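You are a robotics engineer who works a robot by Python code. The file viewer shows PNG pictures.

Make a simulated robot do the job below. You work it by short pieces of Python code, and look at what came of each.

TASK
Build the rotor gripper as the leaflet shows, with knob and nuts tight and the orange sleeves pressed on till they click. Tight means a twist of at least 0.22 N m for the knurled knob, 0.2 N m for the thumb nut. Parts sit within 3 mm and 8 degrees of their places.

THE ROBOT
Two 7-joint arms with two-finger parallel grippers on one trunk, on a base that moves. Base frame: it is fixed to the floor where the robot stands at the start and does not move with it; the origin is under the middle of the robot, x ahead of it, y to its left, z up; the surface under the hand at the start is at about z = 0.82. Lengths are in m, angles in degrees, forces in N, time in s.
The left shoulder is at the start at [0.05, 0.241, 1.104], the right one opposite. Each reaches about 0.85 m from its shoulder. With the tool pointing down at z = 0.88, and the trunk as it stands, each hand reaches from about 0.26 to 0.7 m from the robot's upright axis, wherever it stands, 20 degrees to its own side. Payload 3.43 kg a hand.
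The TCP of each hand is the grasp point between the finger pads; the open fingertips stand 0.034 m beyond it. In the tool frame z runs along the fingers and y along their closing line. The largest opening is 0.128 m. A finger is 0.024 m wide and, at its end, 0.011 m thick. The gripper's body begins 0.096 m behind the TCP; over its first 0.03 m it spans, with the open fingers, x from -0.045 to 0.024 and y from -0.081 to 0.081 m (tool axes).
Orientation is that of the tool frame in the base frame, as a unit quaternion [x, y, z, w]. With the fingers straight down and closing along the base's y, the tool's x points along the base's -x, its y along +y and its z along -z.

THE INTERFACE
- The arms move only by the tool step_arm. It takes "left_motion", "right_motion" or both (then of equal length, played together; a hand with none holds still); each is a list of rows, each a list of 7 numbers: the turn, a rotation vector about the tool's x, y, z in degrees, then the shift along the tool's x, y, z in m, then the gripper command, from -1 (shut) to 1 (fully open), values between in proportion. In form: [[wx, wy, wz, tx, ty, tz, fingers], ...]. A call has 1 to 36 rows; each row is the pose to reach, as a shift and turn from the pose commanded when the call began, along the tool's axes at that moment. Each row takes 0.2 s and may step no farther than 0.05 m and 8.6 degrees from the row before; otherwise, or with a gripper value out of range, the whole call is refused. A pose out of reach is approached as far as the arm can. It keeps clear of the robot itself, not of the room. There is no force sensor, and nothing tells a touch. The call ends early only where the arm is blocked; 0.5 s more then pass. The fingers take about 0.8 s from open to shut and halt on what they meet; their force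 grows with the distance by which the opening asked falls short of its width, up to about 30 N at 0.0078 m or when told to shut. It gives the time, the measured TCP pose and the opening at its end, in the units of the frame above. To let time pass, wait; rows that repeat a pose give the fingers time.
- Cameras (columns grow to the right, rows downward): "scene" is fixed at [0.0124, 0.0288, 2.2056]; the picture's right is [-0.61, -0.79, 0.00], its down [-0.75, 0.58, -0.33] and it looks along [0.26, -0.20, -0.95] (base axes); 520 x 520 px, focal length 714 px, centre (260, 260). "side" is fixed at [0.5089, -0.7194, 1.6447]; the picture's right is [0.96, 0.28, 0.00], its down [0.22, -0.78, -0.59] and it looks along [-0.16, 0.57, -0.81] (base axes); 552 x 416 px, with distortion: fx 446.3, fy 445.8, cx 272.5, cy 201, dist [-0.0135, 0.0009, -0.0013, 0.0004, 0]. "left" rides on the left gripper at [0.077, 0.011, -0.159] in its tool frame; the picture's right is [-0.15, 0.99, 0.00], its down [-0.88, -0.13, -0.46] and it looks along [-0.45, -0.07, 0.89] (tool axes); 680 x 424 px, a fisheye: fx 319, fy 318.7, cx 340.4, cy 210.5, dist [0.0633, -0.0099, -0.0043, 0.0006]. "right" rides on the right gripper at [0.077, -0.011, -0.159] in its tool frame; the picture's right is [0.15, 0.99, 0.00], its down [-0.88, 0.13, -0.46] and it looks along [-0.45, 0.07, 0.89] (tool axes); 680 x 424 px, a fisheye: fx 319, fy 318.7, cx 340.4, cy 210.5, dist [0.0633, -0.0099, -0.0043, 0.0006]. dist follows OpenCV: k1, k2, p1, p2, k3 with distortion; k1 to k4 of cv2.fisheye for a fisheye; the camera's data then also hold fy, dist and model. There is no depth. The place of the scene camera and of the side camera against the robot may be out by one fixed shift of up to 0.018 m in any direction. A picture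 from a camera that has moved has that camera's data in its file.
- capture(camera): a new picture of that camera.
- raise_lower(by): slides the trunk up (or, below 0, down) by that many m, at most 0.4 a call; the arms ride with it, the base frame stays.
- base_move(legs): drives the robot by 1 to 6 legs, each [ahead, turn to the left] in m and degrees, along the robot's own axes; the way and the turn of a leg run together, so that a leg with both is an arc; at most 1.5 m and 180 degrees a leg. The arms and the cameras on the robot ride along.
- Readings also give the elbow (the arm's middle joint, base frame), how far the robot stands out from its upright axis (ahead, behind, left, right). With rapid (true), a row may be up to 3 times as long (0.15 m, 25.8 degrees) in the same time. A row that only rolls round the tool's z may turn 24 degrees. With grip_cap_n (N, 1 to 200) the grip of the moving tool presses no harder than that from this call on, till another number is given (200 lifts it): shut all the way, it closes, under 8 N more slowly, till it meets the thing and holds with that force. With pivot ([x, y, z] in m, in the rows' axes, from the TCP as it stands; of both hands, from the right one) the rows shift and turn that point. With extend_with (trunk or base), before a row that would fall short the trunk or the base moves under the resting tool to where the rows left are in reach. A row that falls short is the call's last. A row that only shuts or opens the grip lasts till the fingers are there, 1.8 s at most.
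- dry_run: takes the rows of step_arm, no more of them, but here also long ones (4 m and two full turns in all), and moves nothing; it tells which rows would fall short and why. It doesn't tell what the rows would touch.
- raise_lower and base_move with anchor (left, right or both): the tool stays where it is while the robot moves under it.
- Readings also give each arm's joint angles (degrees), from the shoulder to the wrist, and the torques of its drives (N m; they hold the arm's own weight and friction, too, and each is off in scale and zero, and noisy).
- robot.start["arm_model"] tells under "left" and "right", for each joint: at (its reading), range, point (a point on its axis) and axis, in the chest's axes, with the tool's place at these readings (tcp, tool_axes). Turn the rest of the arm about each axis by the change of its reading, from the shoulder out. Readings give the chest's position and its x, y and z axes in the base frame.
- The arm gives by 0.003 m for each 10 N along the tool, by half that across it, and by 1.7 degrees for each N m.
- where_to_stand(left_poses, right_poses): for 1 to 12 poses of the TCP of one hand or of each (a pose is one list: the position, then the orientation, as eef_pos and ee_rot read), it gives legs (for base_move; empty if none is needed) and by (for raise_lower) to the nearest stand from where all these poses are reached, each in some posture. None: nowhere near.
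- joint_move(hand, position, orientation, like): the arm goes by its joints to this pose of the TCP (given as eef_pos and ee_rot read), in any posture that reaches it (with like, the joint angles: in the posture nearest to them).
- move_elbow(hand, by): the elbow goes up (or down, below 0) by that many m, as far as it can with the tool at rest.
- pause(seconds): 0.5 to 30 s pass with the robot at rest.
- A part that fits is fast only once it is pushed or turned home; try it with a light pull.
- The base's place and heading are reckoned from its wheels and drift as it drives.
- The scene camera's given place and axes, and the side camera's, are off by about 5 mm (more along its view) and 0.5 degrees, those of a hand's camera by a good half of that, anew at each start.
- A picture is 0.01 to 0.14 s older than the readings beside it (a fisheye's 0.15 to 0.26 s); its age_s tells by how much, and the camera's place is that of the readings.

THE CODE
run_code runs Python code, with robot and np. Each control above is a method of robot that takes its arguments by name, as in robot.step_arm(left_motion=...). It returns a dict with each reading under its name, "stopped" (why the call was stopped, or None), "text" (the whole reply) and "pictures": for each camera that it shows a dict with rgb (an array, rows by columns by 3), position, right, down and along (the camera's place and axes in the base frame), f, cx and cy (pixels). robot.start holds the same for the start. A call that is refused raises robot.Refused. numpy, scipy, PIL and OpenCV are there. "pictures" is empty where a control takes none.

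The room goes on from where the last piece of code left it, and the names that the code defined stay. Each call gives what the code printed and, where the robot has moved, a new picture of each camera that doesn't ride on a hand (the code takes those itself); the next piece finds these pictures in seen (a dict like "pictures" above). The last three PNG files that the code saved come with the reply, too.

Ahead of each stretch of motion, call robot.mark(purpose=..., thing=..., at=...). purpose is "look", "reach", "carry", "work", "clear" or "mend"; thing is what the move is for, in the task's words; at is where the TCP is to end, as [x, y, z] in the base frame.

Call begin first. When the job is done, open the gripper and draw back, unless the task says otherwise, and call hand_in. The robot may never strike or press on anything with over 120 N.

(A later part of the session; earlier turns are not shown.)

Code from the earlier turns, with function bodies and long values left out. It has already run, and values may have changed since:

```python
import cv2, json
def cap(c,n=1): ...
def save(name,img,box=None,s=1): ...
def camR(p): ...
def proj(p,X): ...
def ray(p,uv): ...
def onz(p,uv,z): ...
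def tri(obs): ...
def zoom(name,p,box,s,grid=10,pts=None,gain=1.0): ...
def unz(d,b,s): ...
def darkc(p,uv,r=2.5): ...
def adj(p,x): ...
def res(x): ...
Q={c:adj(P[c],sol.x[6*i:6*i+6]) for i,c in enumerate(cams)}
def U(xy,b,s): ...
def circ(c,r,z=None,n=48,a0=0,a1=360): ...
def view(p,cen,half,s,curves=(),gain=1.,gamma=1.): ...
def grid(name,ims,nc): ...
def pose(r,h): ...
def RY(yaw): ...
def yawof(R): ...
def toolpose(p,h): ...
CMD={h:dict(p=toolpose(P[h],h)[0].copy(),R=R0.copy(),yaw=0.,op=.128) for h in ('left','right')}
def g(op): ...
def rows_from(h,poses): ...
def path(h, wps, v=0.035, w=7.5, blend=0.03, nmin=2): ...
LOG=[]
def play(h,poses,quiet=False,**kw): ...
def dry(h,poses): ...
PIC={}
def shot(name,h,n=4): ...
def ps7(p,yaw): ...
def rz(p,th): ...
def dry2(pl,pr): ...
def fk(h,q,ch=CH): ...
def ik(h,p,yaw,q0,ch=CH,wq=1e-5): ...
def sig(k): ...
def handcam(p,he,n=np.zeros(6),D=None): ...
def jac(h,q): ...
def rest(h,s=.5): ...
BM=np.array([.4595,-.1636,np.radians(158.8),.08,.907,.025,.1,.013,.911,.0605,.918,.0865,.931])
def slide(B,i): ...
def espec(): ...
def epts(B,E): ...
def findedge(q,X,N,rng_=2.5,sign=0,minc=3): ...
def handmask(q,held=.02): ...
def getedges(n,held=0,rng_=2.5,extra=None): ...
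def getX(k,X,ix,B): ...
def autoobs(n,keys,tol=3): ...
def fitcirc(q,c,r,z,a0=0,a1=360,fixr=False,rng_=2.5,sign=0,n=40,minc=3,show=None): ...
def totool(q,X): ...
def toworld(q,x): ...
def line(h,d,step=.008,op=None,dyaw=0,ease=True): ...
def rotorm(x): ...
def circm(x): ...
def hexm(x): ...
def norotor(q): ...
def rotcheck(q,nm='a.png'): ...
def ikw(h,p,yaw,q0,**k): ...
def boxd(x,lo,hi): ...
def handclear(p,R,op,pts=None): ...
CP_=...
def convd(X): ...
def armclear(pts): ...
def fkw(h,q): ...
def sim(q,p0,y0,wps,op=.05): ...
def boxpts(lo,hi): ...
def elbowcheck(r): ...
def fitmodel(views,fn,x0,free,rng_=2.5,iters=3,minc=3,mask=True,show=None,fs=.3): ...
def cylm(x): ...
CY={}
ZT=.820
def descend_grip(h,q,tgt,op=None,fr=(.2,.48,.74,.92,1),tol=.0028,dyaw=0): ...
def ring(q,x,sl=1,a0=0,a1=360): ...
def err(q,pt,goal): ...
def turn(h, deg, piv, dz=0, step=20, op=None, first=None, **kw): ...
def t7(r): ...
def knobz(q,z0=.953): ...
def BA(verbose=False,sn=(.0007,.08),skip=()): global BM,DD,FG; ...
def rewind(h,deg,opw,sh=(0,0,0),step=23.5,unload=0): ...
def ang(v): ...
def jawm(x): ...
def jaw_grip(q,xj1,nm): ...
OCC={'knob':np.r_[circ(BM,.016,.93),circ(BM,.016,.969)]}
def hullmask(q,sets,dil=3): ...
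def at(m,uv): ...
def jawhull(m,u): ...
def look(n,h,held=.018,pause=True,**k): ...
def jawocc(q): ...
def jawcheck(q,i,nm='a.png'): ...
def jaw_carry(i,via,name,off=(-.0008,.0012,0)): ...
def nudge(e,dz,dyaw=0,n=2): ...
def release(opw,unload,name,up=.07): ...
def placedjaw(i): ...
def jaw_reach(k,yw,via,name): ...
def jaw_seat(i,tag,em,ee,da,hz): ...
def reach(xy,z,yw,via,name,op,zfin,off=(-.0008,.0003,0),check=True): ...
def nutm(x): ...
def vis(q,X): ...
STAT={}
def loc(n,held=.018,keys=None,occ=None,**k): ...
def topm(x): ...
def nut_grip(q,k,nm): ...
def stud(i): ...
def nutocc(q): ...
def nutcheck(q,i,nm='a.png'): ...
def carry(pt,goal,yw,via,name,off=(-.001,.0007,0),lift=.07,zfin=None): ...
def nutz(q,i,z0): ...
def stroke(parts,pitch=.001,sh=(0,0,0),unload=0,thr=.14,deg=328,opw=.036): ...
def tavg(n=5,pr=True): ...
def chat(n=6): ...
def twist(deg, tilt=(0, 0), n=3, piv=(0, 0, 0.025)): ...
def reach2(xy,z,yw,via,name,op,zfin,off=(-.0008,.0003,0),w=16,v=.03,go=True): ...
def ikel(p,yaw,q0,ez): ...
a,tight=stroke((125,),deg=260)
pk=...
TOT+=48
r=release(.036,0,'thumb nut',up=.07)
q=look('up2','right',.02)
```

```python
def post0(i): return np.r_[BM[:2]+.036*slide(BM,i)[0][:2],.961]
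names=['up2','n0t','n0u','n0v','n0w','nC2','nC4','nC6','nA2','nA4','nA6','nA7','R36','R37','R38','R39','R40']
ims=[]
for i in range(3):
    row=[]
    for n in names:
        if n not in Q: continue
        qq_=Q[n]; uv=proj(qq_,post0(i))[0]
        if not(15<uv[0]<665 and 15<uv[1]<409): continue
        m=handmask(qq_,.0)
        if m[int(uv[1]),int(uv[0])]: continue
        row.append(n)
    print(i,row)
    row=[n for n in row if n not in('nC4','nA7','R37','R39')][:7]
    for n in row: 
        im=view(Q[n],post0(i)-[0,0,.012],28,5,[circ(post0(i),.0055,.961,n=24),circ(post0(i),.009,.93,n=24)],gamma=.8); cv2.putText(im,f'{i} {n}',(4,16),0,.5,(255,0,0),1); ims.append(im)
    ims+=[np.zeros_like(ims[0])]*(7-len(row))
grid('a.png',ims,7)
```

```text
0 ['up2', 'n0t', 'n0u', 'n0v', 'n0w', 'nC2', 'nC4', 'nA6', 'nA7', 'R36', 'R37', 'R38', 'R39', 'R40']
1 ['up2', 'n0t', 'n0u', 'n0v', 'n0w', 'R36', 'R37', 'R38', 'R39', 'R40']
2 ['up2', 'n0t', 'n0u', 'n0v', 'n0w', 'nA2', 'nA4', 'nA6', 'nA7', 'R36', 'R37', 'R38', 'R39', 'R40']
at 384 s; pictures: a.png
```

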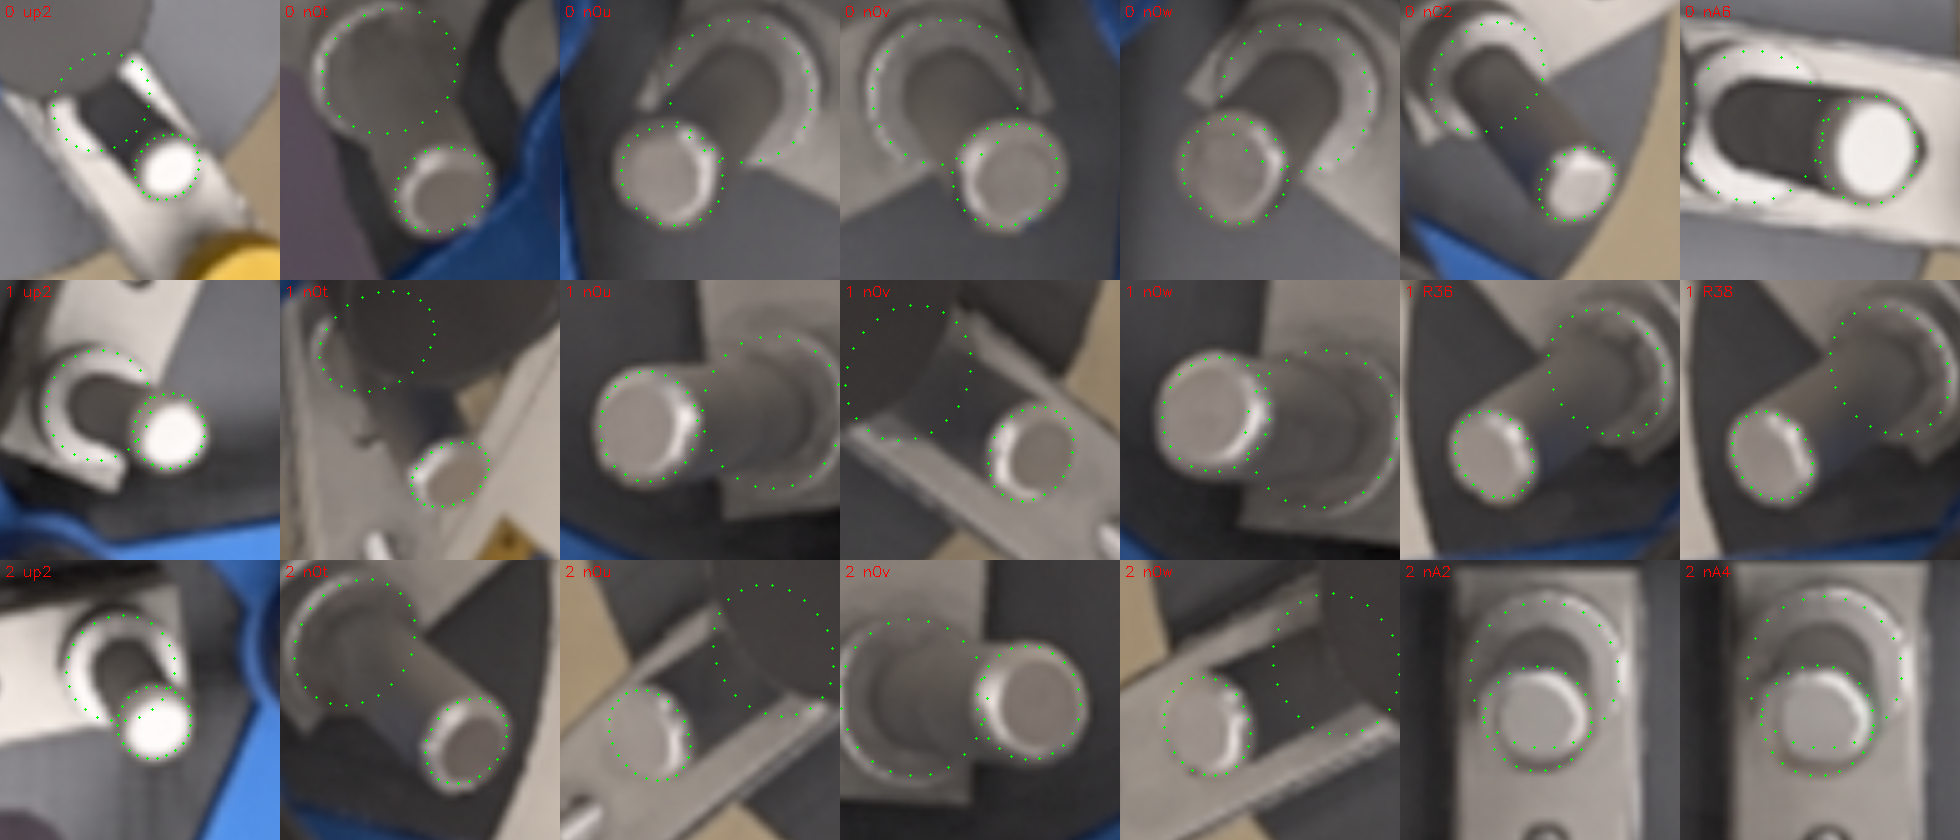

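```python
def ringm(x):  # x,y,z,r : far silhouette half only
    a=np.radians(np.arange(0,360,12)); N=np.stack([np.cos(a),np.sin(a),0*a],1)
    return np.array(x[:3])+N*x[3],N,np.ones(len(a))
PV={0:['up2','n0u','n0v','n0w','nC2','nC4','nA6','nA7'],1:['up2','n0t','n0u','n0v','n0w','R36','R38'],2:['up2','n0t','n0u','n0v','n0w','nA2','nA4','nA6','nA7']}
PO={}
for i in range(3):
    x,e,n=fitmodel([Q[k] for k in PV[i]],ringm,np.r_[post0(i),.0057],[0,1,2,3],minc=4,rng_=1.8); PO[i]=x
    d=x[:2]-BM[:2]; print(i,np.round(x,4),e,n,'diff',np.round((x[:3]-post0(i))*1000,2),np.hypot(*d))
for k,y in (('S2',-201.15),('S1',-141.15),('S3',-111)):
    p=np.r_[CY[k][:2],.8715]; print(k,handclear(p,RY(y),.04),handclear(p,RY(y),.04,CP_))
for y in (-81,-96,-111,-126): print(y,handclear(np.r_[CY['S3'][:2],.8715],RY(y),.04),handclear(np.r_[CY['S3'][:2],.8715],RY(y),.04,CP_))
L0=PIC['L1']; print([ (k,Q[k]['tp'].round(2)) for k in ('nC0','nC2','nA2') ])
```

```text
0 [ 0.4265 -0.1513  0.9611  0.0056] 0.6 [14, 16, 16, 16, 12, 13, 17, 17] diff [ 0.63 -0.52  0.11] 0.035223622655971155
1 [ 0.4655 -0.1992  0.9606  0.0059] 0.48 [14, 15, 16, 12, 16, 15, 15] diff [ 0.56  0.14 -0.38] 0.03594927690663109
2 [ 0.4877 -0.1417  0.9616  0.0054] 0.5 [16, 16, 11, 17, 11, 16, 16, 15, 15] diff [ 0.29 -0.43  0.64] 0.03595880231195358
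S2 [248. 248. 252. 252. 275. 296. 227. 280.] [297. 349. 274. 342. 241. 287. 303. 272.]
S1 [225. 271. 217. 275. 225. 270. 257. 264.] [154. 177. 130. 164. 103.  95. 180.  96.]
S3 [30. 28. 27. 35. 15. 45. 57. 36.] [107. 107.  82.  82.  69.  34. 124.  44.]
-81 [19. 40.  5. 46.  0. 34. 73. 44.] [116.  96.  94.  59.  32.  25.  99.  25.]
-96 [25. 34. 15. 41.  0. 38. 65. 43.] [111. 101.  88.  70.  49.  27. 112.  32.]
-111 [30. 28. 27. 35. 15. 45. 57. 36.] [107. 107.  82.  82.  69.  34. 124.  44.]
-126 [36. 22. 33. 29. 29. 53. 34. 27.] [101. 111.  70.  87.  50.  27. 118.  33.]
[('nC0', array([ 0.47, -0.34,  0.89])), ('nC2', array([ 0.47, -0.25,  0.97])), ('nA2', array([ 0.52, -0.11,  0.97]))]
at 384 s; pictures: none, as the robot has not moved
```

```python
POST={i:np.r_[(PO[i][:2]+post0(i)[:2]+[.00045,-.0003])/2,.962] for i in range(3)}
r=reach(CY['S2'],.905,-201.15,[((.41,-.15,1.035),.55),((.33,-.177,1.02),.95)],'orange sleeve',.04,.8715)
q=look('S2a','right',.02)
xs,e,n=fitmodel([q],cylm,CY['S2'],[0,1],minc=4); print(xs,e,n,xs[:2]-q['tp'][:2])
grid('a.png',[view(q,xs[:3],220,2.2,[onz(q,q['used'],.9)] if len(q['used'])>1 else [],gamma=.7),view(q,xs[:3]-[0,0,.015],40,12.1,[cylm(xs)[0]],gamma=.7)],2)
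```

```text
every row is in reach
t 387.1 stopped None meas-cmd mm [ 0.5  0.2 -2.8] rot [ 0.03 -0.47  0.06] op 0.04
  q [74.7, 41.0, -90.6, 125.9, -105.9, 88.2, 97.2] tau [12.25, 0.53, 4.27, 1.53, 0.05, 0.1, -0.02] chest [0.0001, -0.0007, 1.2179]
elbow [0.2147, -0.4697, 1.1543] arm clear [30. 35.] hand conv 241.0 leaf 245.0
rest t 387.6 meas-cmd mm [ 0.4  0.1 -2.6] rot [ 0.03 -0.47  0.06] op 0.04 tau [13.22, 0.91, 4.02, 1.46, 0.04, 0.16, 0.0]
S2a marks ['B1'] edges 12 10 0 cost 3.0 noise [-0.27 -0.59 -1.16  0.03 -0.02  0.02] sd [0.09 0.29 0.33]
   tcp [ 0.309  -0.1839  0.904 ] tcp-cmd [ 0.22  0.31 -0.96] rot [-0.07 -0.45  0.04]
[ 0.308  -0.1837  0.8546  0.8198  0.0097] 0.3 [48] [-0.0009  0.0002]
at 388 s; pictures: scene, side, a.png
```

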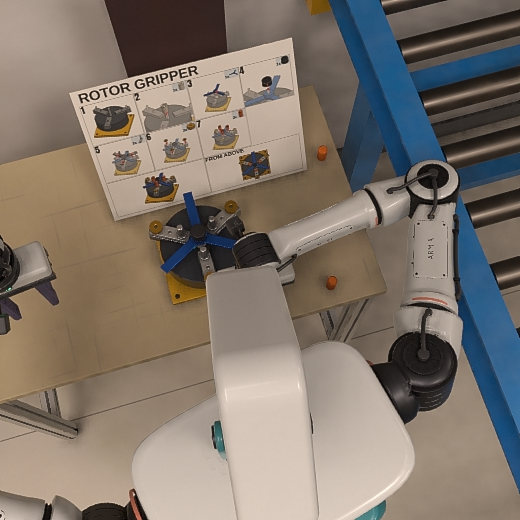

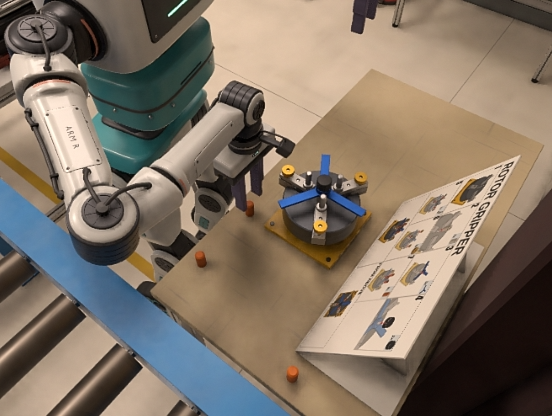

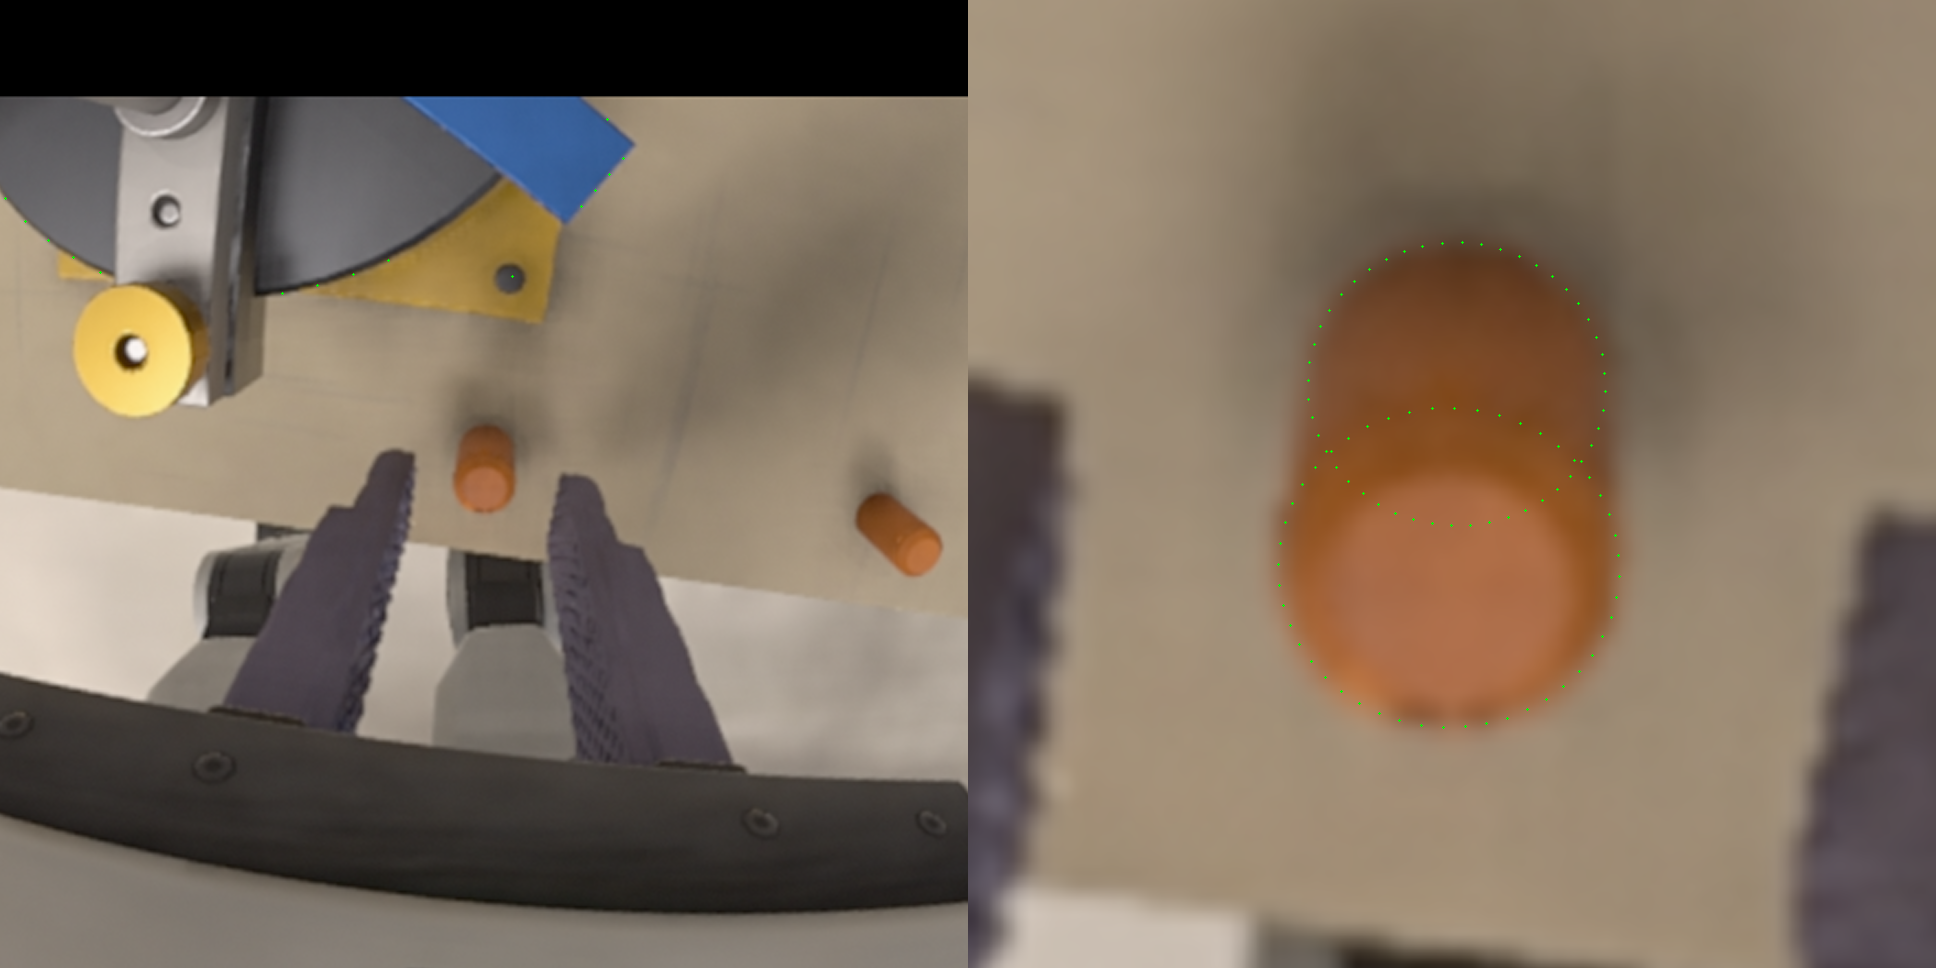

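```python
r=robot.move_elbow(hand='right',by=.05); print(r['stopped'],r['right_eef_pos'],r['right_joint angles'],r['chest position']); elbowcheck(r)
q=look('S2b','right',.02)
xs,e,n=fitmodel([q],cylm,CY['S2'],[0,1],minc=4); print(xs,e,n,xs[:2]-q['tp'][:2])
```

```text
None [0.309, -0.184, 0.9023] [85.7, 39.9, -102.6, 125.9, -102.2, 79.6, 99.4] [-0.0014, 0.0001, 1.2206]
elbow [0.2308, -0.468, 1.196] arm clear [73. 78.] hand conv 242.0 leaf 245.0
rest t 389.1 meas-cmd mm [ 0.4  0.1 -2.5] rot [-0.08 -0.45  0.06] op 0.04 tau [12.45, 0.5, 4.22, 0.9, 0.04, 0.12, -0.04]
S2b marks ['B1'] edges 12 10 0 cost 3.7 noise [-0.44 -0.51 -1.09  0.03 -0.01  0.01] sd [0.1  0.3  0.33]
   tcp [ 0.3089 -0.1838  0.9042] tcp-cmd [ 0.14  0.35 -0.78] rot [-0.08 -0.44  0.03]
[ 0.308  -0.1836  0.8546  0.8198  0.0097] 0.23 [48] [-0.0009  0.0002]
at 389 s; pictures: scene, side
```

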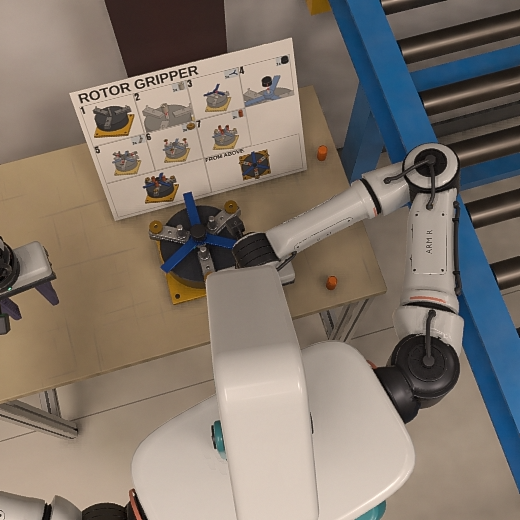

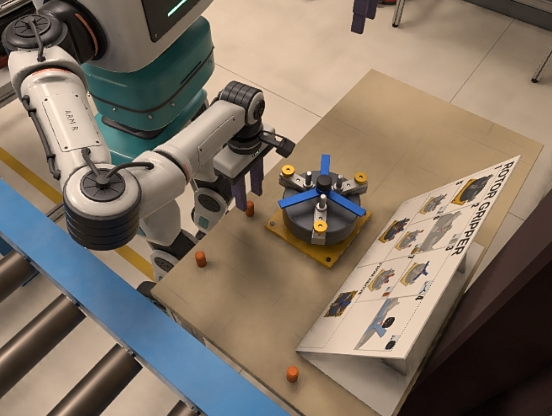

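```python
def slvm(x):  # bottom x,y,z, top x,y ; shoulder 34.8 mm above the bottom
    a=np.radians(np.arange(0,360,7.5)); N=np.stack([np.cos(a),np.sin(a),0*a],1); n=len(a); H=.0348; rr=.0097
    return np.r_[np.array([x[3],x[4],x[2]+H])+N*rr,np.array([x[0],x[1],x[2]])+N*rr],np.r_[N,N],np.r_[[1]*n,[-1]*n]
def slv_grip(q,k,xs,nm,fr=(.2,.48,.74,.92,1)):
    STAT.pop(k)
    r=descend_grip('right',q,np.r_[xs[:2],.8715],tol=.004,fr=fr); elbowcheck(r)
    q=look(nm,'right',.019)
    x,e,n=fitmodel([q],slvm,np.r_[xs[:2],ZT,xs[:2]],[0,1,3,4],minc=3,rng_=2); print(x,e,n)
    sb=totool(q,x[:3]); st=totool(q,[x[3],x[4],ZT+.0348]); print('bottom in tool',sb,'top',st)
    grid('a.png',[view(q,x[:3],200,2.2,[onz(q,q['used'],.9)] if len(q['used'])>1 else [],gamma=.7),view(q,x[:3]+[0,0,.018],36,12.2,[slvm(x)[0]],gamma=.7)],2)
    return q,sb,st
q,sb,st=slv_grip(q,'S2',xs,'S2c')
```

```text
t 390.5 stopped None meas-cmd mm [-1.1  1.  -2.7] rot [ 0.07 -0.25  0.06] op 0.04
  q [82.2, 39.1, -105.7, 124.0, -107.3, 76.6, 99.8] tau [13.21, 0.33, 4.02, 1.78, 0.02, 0.11, 0.04] chest [-0.0013, 0.0002, 1.2209]
t 391.2 stopped None meas-cmd mm [-1.1  1.  -2.7] rot [ 0.07 -0.25  0.06] op 0.019
  q [82.2, 39.1, -105.7, 124.0, -107.3, 76.6, 99.8] tau [12.73, 0.18, 3.89, 1.42, 0.06, 0.16, -0.02] chest [-0.0013, 0.0002, 1.2209]
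elbow [0.2289, -0.467, 1.1793] arm clear [58. 63.] hand conv 241.0 leaf 230.0
rest t 391.7 meas-cmd mm [-1.1  1.  -2.7] rot [ 0.07 -0.25  0.06] op 0.019 tau [12.91, 0.02, 4.06, 0.82, 0.02, 0.17, 0.01]
S2c marks ['B1'] edges 10 4 0 cost 3.1 noise [ 0.02 -0.38  0.02 -0.    0.02 -0.1 ] sd [0.11 0.27 0.41]
   tcp [ 0.3067 -0.1832  0.8707] tcp-cmd [-1.16  0.77 -1.55] rot [-0.13 -0.32 -0.1 ]
[ 0.3076 -0.1836  0.82    0.3078 -0.1838] 0.51 [44]
bottom in tool [0.0007 0.     0.0507] top [0.0011 0.0002 0.0159]
at 392 s; pictures: scene, side, a.png
```

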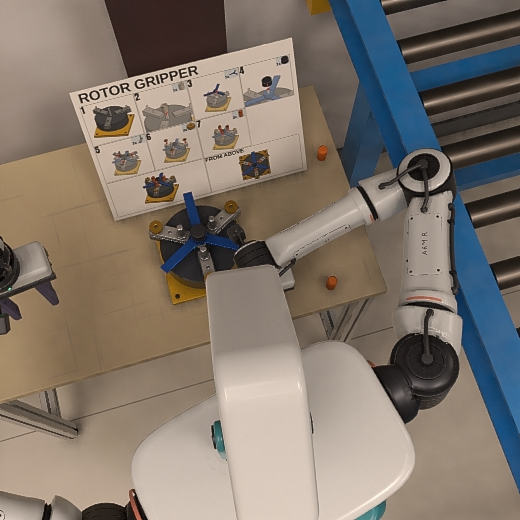

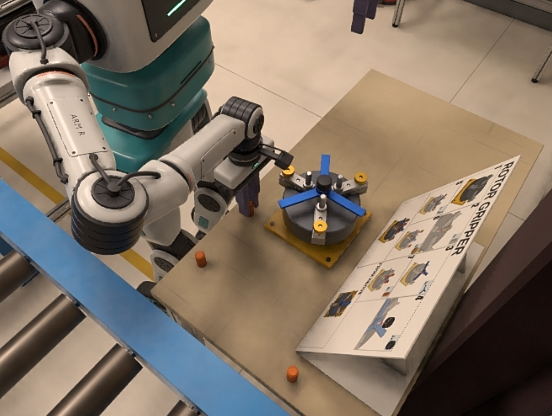

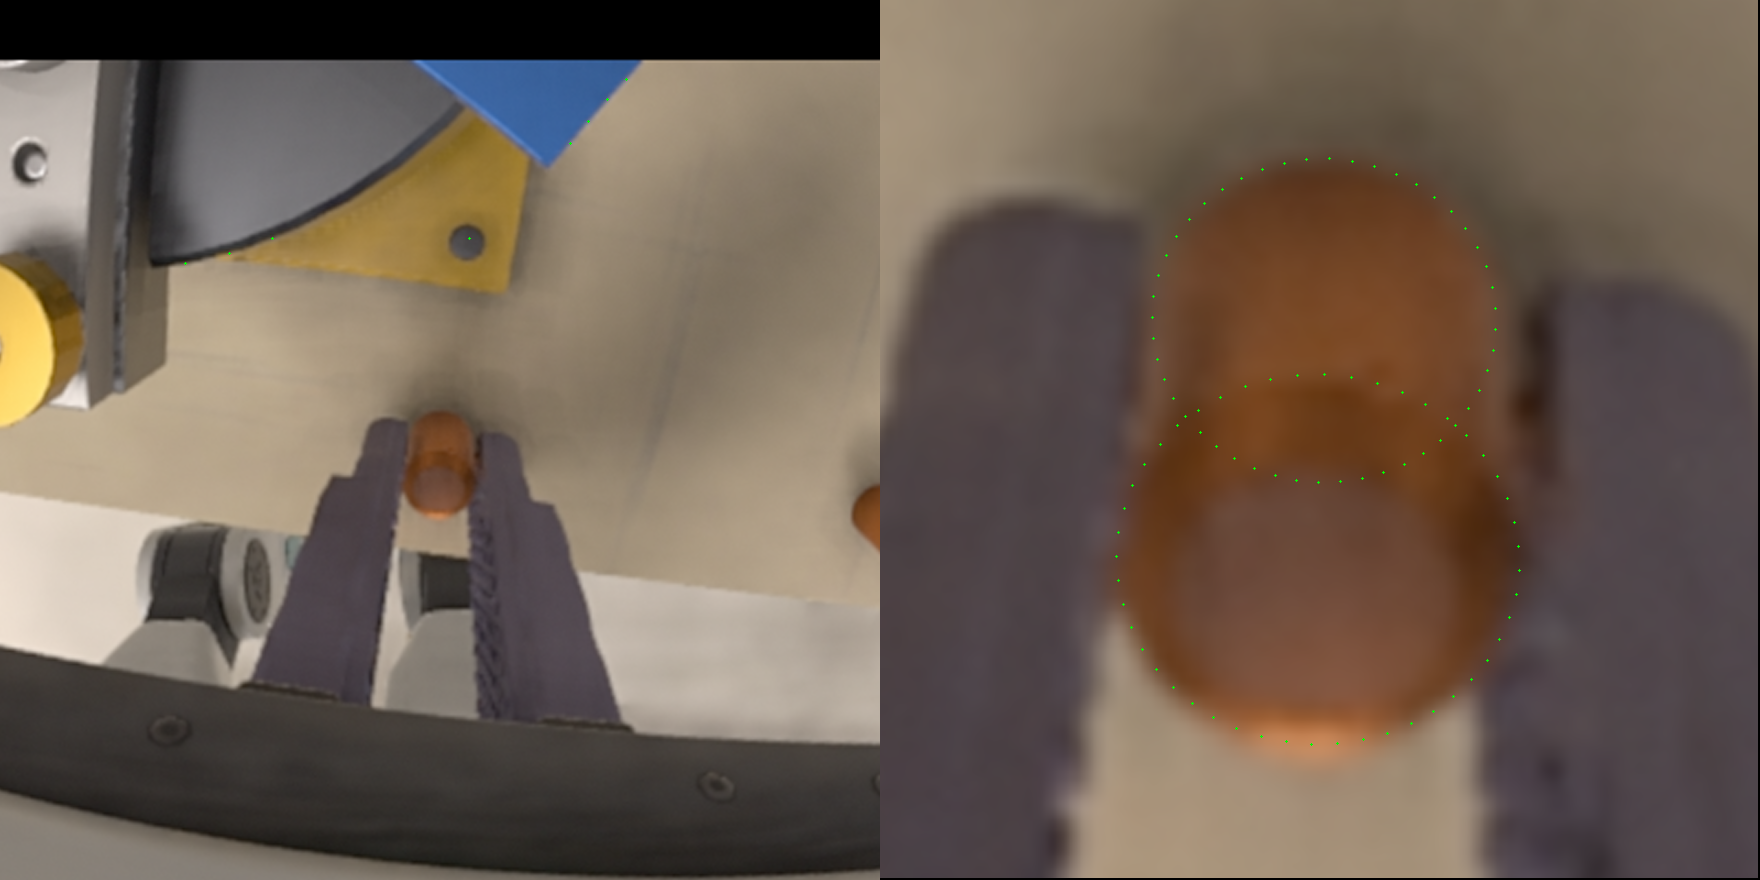

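```python
def carry2(pt,goal,yw,via,name,off=(-.0012,.0007,-.0003),lift=.07,zfin=None,w=7.5):
    y0=CMD['right']['yaw']; tgt=np.array(goal)-RY(yw)@pt; t=tgt-off; p0=CMD['right']['p']
    robot.mark(purpose='carry',thing=name,at=[float(tgt[0]),float(tgt[1]),float(zfin or tgt[2])])
    ps=path('right',[(p0+[0,0,lift],y0,0)]+[(np.array(p),y0+(yw-y0)*f,0) for p,f in via]+[(t+[0,0,.018],yw,0)],v=.035,w=w,blend=.04)
    ps+=[(t+[0,0,z],yw,0) for z in (.01,.004,0)]
    print('leaf',min(handclear(p,RY(y),.02).min() for p,y,o in ps),'conv',min(handclear(p,RY(y),.02,CP_).min() for p,y,o in ps))
    d=robot.dry_run(right_motion=rows_from('right',ps))['text']; print(d,len(ps))
    assert 'every row' in d
    r=play('right',ps); return r
def slvocc(q):
    b=toworld(q,sb); t=toworld(q,st); return [np.r_[circ(b,.0105,b[2],n=16),circ(t,.0105,t[2]+.002,n=16)]]
def slvcheck(q,i,nm='a.png'):
    b=toworld(q,sb); t=toworld(q,st); P=POST[i]
    x,er,n=fitmodel([q],slvm,np.r_[b,t[:2]],[0,1,3,4],minc=3,rng_=2)
    e=b[:2]-P[:2]; print('   bottom-post rigid',np.round(e*1000,2),'seen',np.round((x[:2]-P[:2])*1000,2),'top seen',np.round((x[3:5]-P[:2])*1000,2),er,n,'bottom z',round(b[2],4))
    if nm: grid(nm,[view(q,b,170,2.4,[onz(q,q['used'],.9)],gamma=.7),view(q,b,48,8.5,[slvm(x)[0],circ(P,.0095,.9295,n=30)],gamma=.7)],2)
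    return e,b[2],x[:2]-P[:2]
r=carry2(sb,POST[0]+[0,0,.0035],-201.15,[((.33,-.177,1.015),1),((.385,-.162,1.037),1)],'orange sleeve',lift=.10,zfin=.98)
q=look('S2d','right',.019,occ=slvocc); e,bz,es=slvcheck(q,0)
```

```text
leaf 207.0 conv 241.0
every row is in reach 12
t 394.4 stopped None meas-cmd mm [-2.1  1.   0.2] rot [-0.04 -0.23  0.06] op 0.019
  q [96.9, 26.5, -93.1, 99.6, -84.3, 88.9, 84.8] tau [16.19, 0.33, 4.78, -0.77, 0.06, 0.05, 0.02] chest [0.001, -0.0002, 1.2216]
rest t 394.9 meas-cmd mm [-2.1  1.1  0.5] rot [ 0.07 -0.25  0.06] op 0.019 tau [17.17, 0.01, 5.13, -1.16, 0.08, 0.16, 0.04]
S2d marks ['B4'] edges 32 52 0 cost 8.7 noise [ 0.91 -0.5  -0.89 -0.05 -0.08  0.27] sd [0.22 0.16 0.3 ]
   tcp [ 0.4247 -0.1508  1.0164] tcp-cmd [-2.19  0.79 -0.11] rot [-0.07 -0.37  0.27]
   bottom-post rigid [-0.67  0.03] seen [-0.65  0.07] top seen [-0.73  0.11] 0.35 [34] bottom z 0.9657
at 395 s; pictures: scene, side, a.png
```

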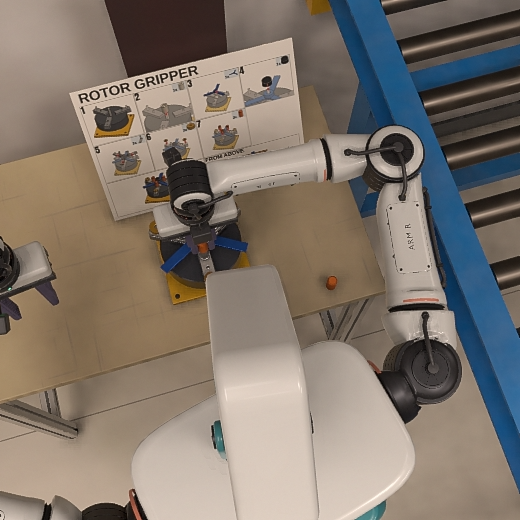

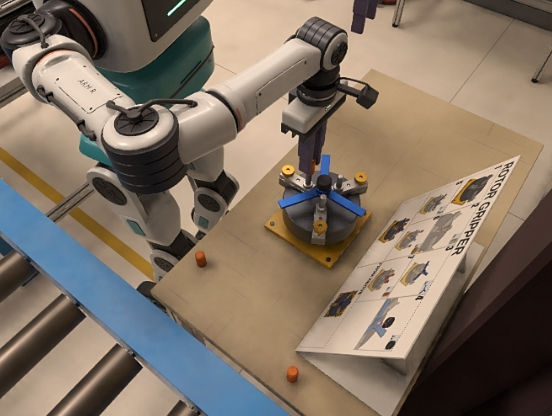

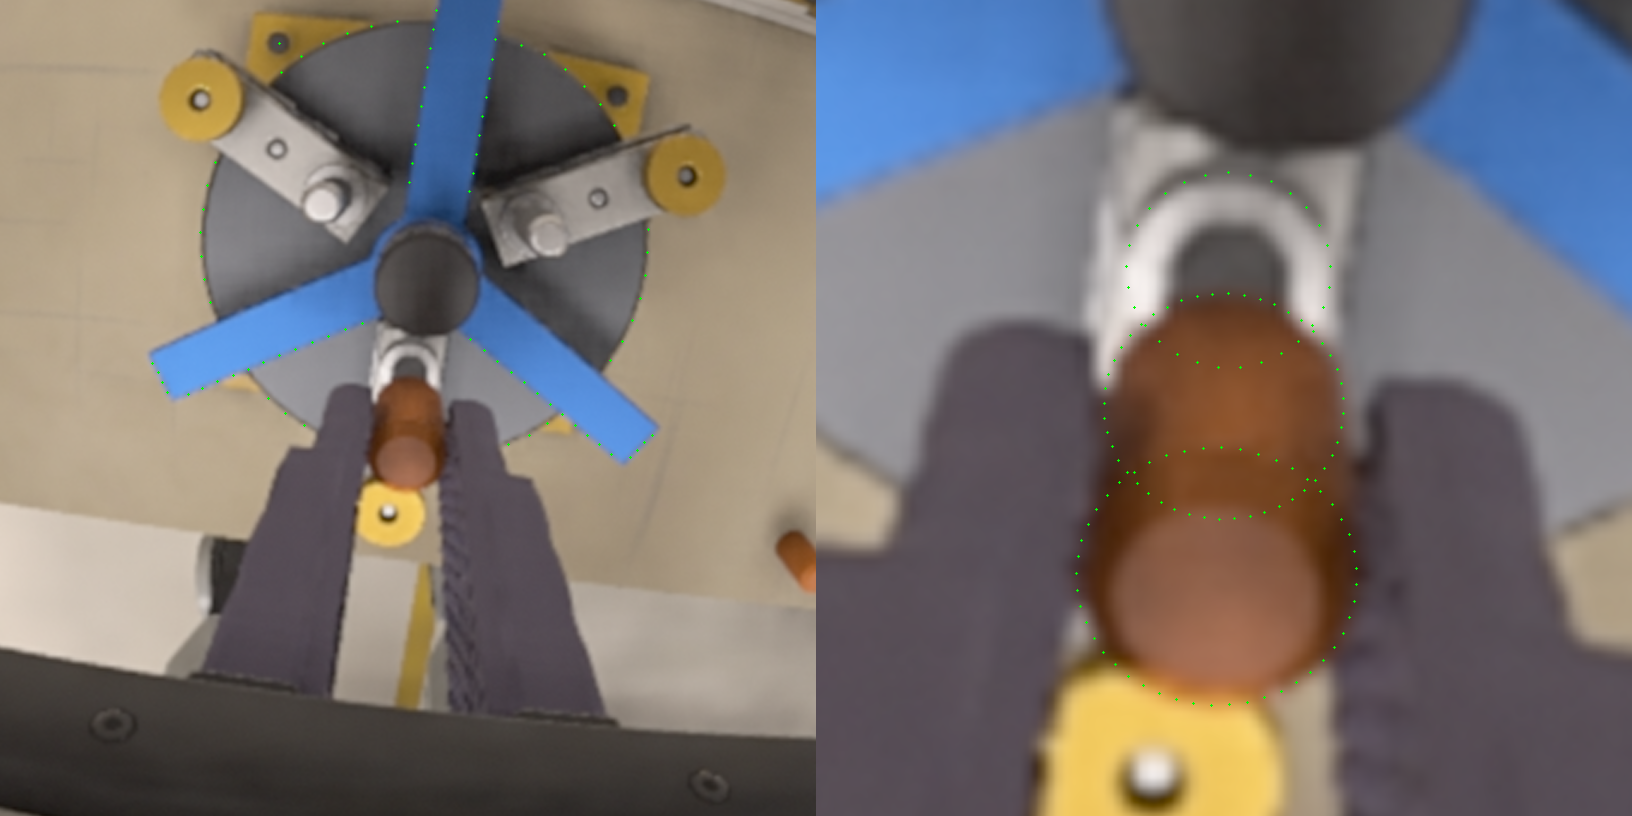

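```python
r=nudge(e*.5,bz-.9575,n=3)
q=look('S2e','right',.019,occ=slvocc); e,bz,es=slvcheck(q,0)
```

```text
t 395.7 stopped None meas-cmd mm [-2.6  1.4  3.3] rot [-0.04 -0.23  0.06] op 0.019
  q [96.3, 26.5, -93.4, 99.5, -84.8, 88.4, 84.7] tau [13.62, -0.67, 3.7, -1.24, -0.16, -0.23, 0.01] chest [0.0005, 0.0, 1.2217]
rest t 396.2 meas-cmd mm [-2.1  0.6 -1.3] rot [-0.15 -0.2   0.06] op 0.019 tau [16.46, 0.52, 5.06, -1.37, -0.5, -0.04, -0.01]
S2e marks ['B4'] edges 32 51 0 cost 9.2 noise [ 0.3  -1.44 -0.73 -0.03 -0.07  0.18] sd [0.19 0.15 0.28]
   tcp [ 0.4252 -0.1506  1.0085] tcp-cmd [-2.1   1.09  0.17] rot [-0.08 -0.24  0.34]
   bottom-post rigid [-0.34  0.31] seen [-0.4  0.4] top seen [-0.74  0.52] 0.45 [29] bottom z 0.9578
at 396 s; pictures: scene, side, a.png
```

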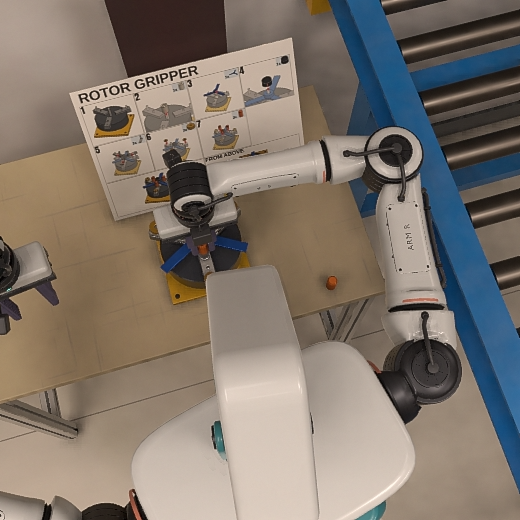

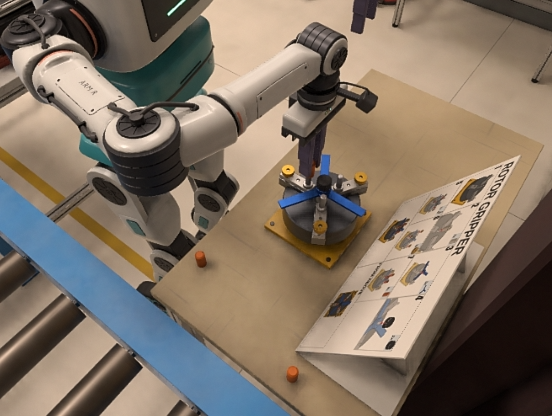

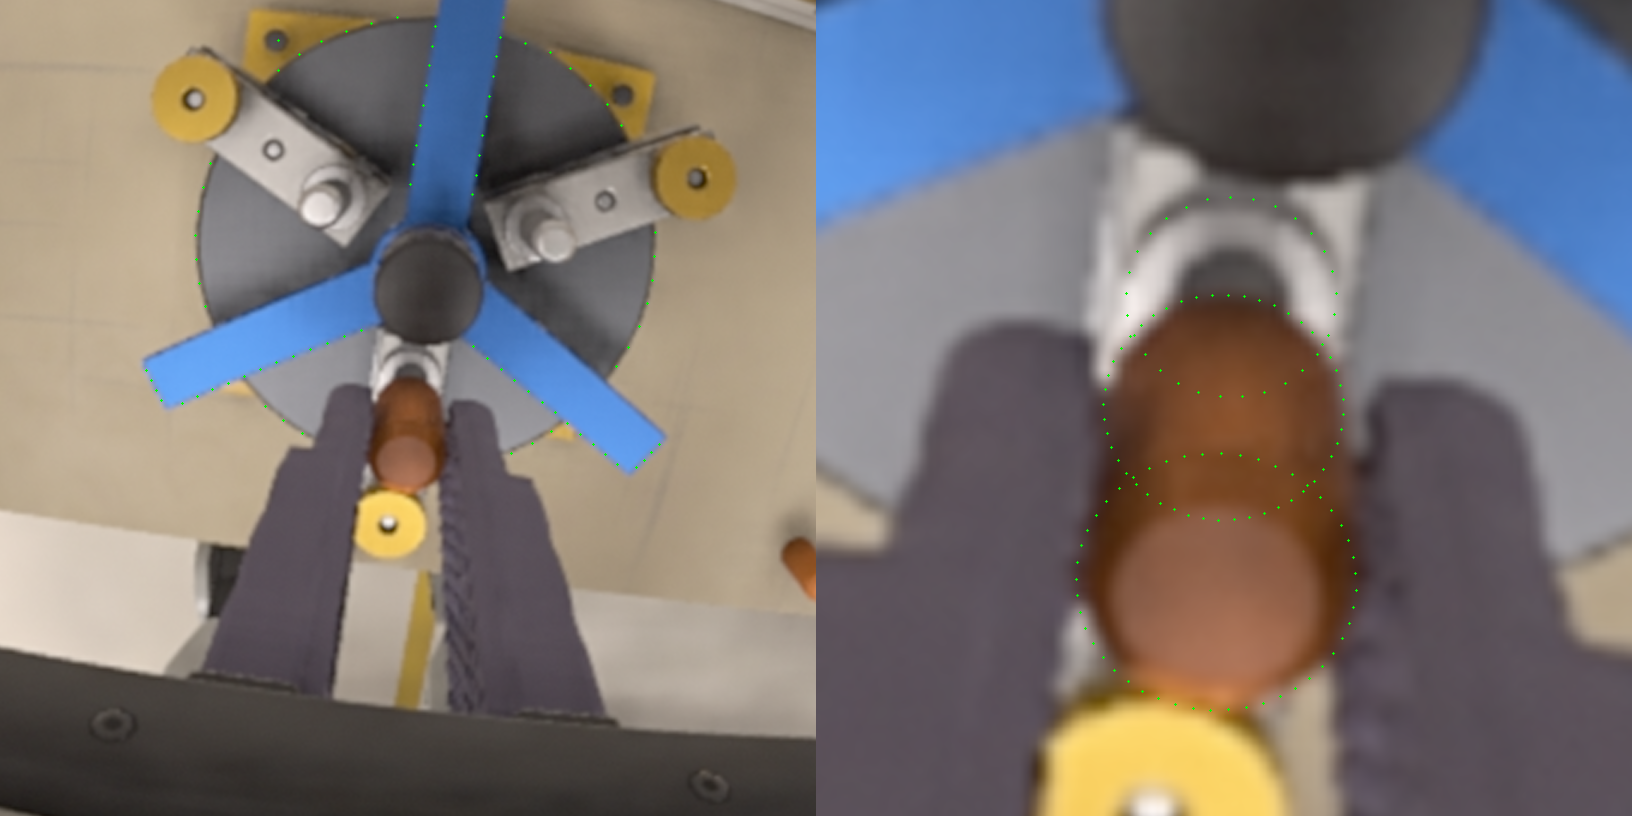

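```python
r=nudge(e*.8,bz-.9365,n=5)
q=look('S2f','right',.019,occ=slvocc); e,bz,es=slvcheck(q,0)
```

```text
t 397.5 stopped None meas-cmd mm [-2.4  1.4  0. ] rot [-0.15 -0.2  -0.05] op 0.019
  q [94.0, 26.4, -94.9, 99.6, -87.2, 86.4, 85.0] tau [16.84, -0.28, 5.03, -1.17, -0.47, -0.22, 0.03] chest [0.0009, -0.0002, 1.2216]
rest t 398.0 meas-cmd mm [-2.4  1.5  0. ] rot [-0.15 -0.2   0.06] op 0.019 tau [16.94, -0.35, 4.93, -0.99, -0.34, -0.27, 0.0]
S2f marks ['B4'] edges 30 49 0 cost 14.0 noise [ 0.17 -0.26 -1.3   0.01 -0.02  0.32] sd [0.14 0.12 0.25]
   tcp [ 0.4252 -0.1504  0.9868] tcp-cmd [-2.37  1.51 -0.24] rot [-0.2  -0.26  0.28]
   bottom-post rigid [-0.34  0.38] seen [-0.58  0.38] top seen [-0.51  0.46] 0.44 [33] bottom z 0.9361
at 398 s; pictures: scene, side, a.png
```

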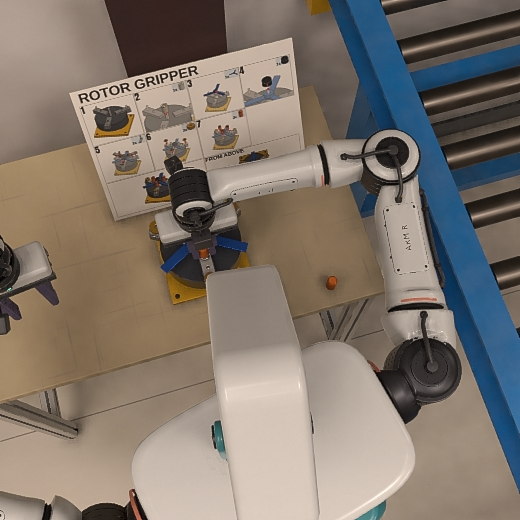

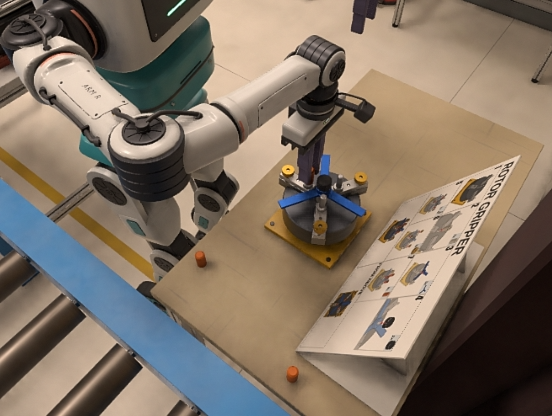

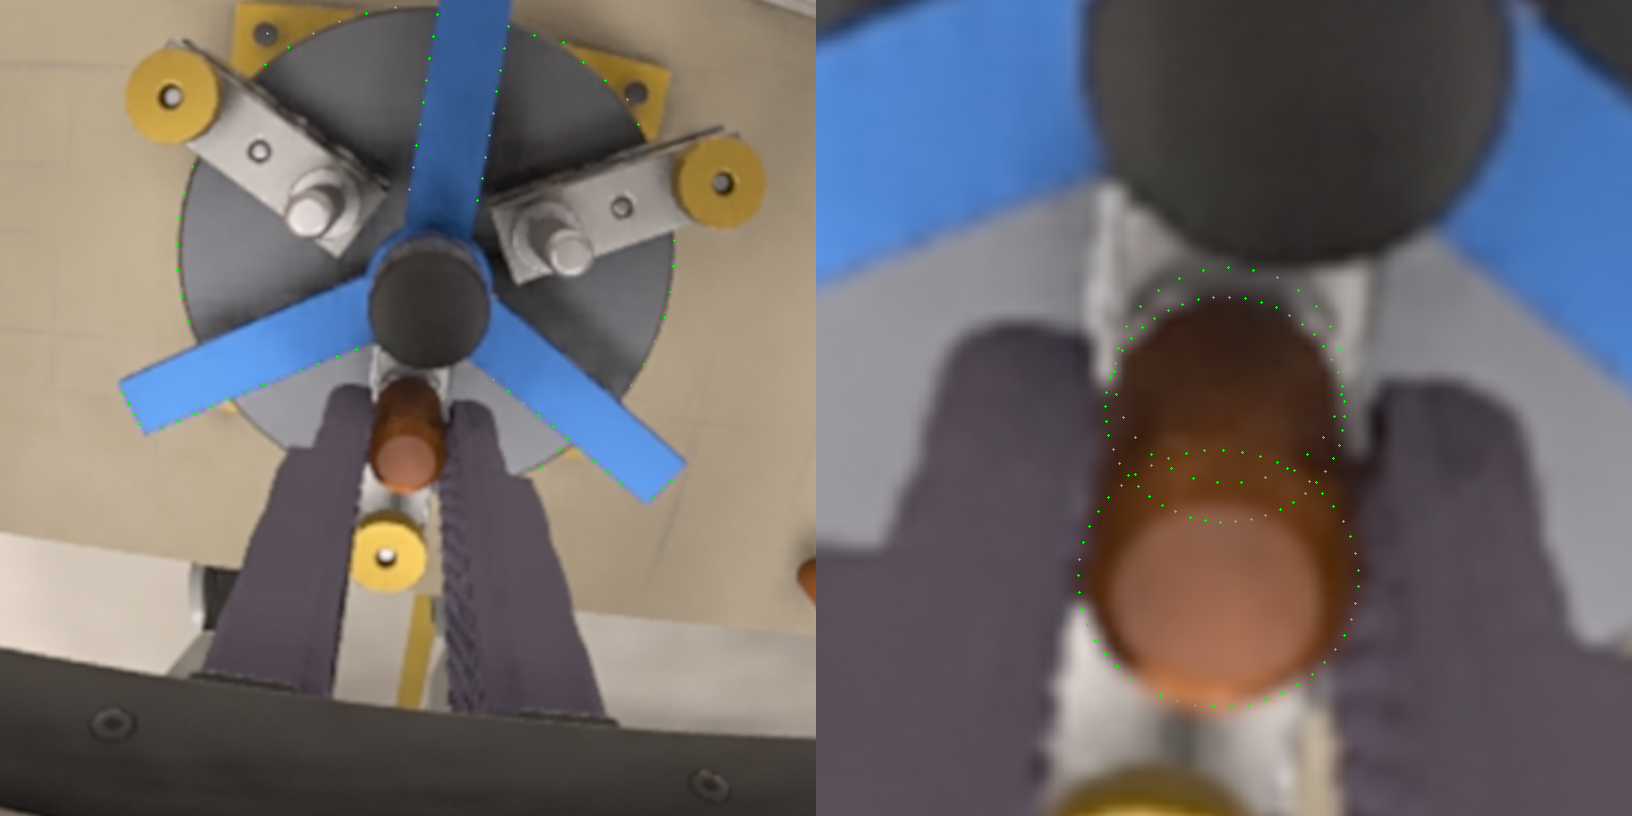

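```python
import io,contextlib
def slvz(q,i):
    P=POST[i]; b=toworld(q,sb)
    x,er,n=fitmodel([q],slvm,np.r_[b,toworld(q,st)[:2]],[2],minc=3,rng_=2.5); return round(x[2],4),er,n
def step(dz,i,nm,n=2):
    c=CMD['right']; r=play('right',[(c['p']+[0,0,-dz*(k+1)/n],c['yaw'],0) for k in range(n)],quiet=True)
    with contextlib.redirect_stdout(io.StringIO()): q=look(nm,'right',.019,occ=slvocc)
    r2=LOG[-1][2]; b=toworld(q,sb)
    print(nm,'cmd z',round(CMD['right']['p'][2],4),'read',r['right_eef_pos'][2],r2['right_eef_pos'][2],'tcp',round(q['tp'][2],4),'give',round((q['tp'][2]-CMD['right']['p'][2])*1000,2),'bottom',round(b[2],4),'seen',slvz(q,i),'tau1',r['right_joint torques'][0],r2['right_joint torques'][0],r['stopped'])
    return q
robot.mark(purpose='work',thing='orange sleeve',at=[*map(float,CMD['right']['p'][:2]),.980])
q=step(.005,0,'S2g'); q=step(.003,0,'S2h'); q=step(.003,0,'S2i')
e,bz,es=slvcheck(q,0)
```

```text
S2g cmd z 0.9821 read 0.9819 0.9817 tcp 0.9826 give 0.5 bottom 0.9318 seen (np.float64(0.9324), 0.37, [31]) tau1 16.28 16.75 None
S2h cmd z 0.9791 read 0.9805 0.9805 tcp 0.9808 give 1.78 bottom 0.9301 seen (np.float64(0.9305), 0.46, [30]) tau1 16.07 15.94 None
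S2i cmd z 0.9761 read 0.9805 0.9805 tcp 0.9808 give 4.76 bottom 0.9301 seen (np.float64(0.9306), 0.46, [30]) tau1 12.79 13.64 None
   bottom-post rigid [-0.71  0.18] seen [-0.81  0.43] top seen [-0.64  0.11] 0.36 [30] bottom z 0.9301
at 402 s; pictures: scene, side, a.png
```

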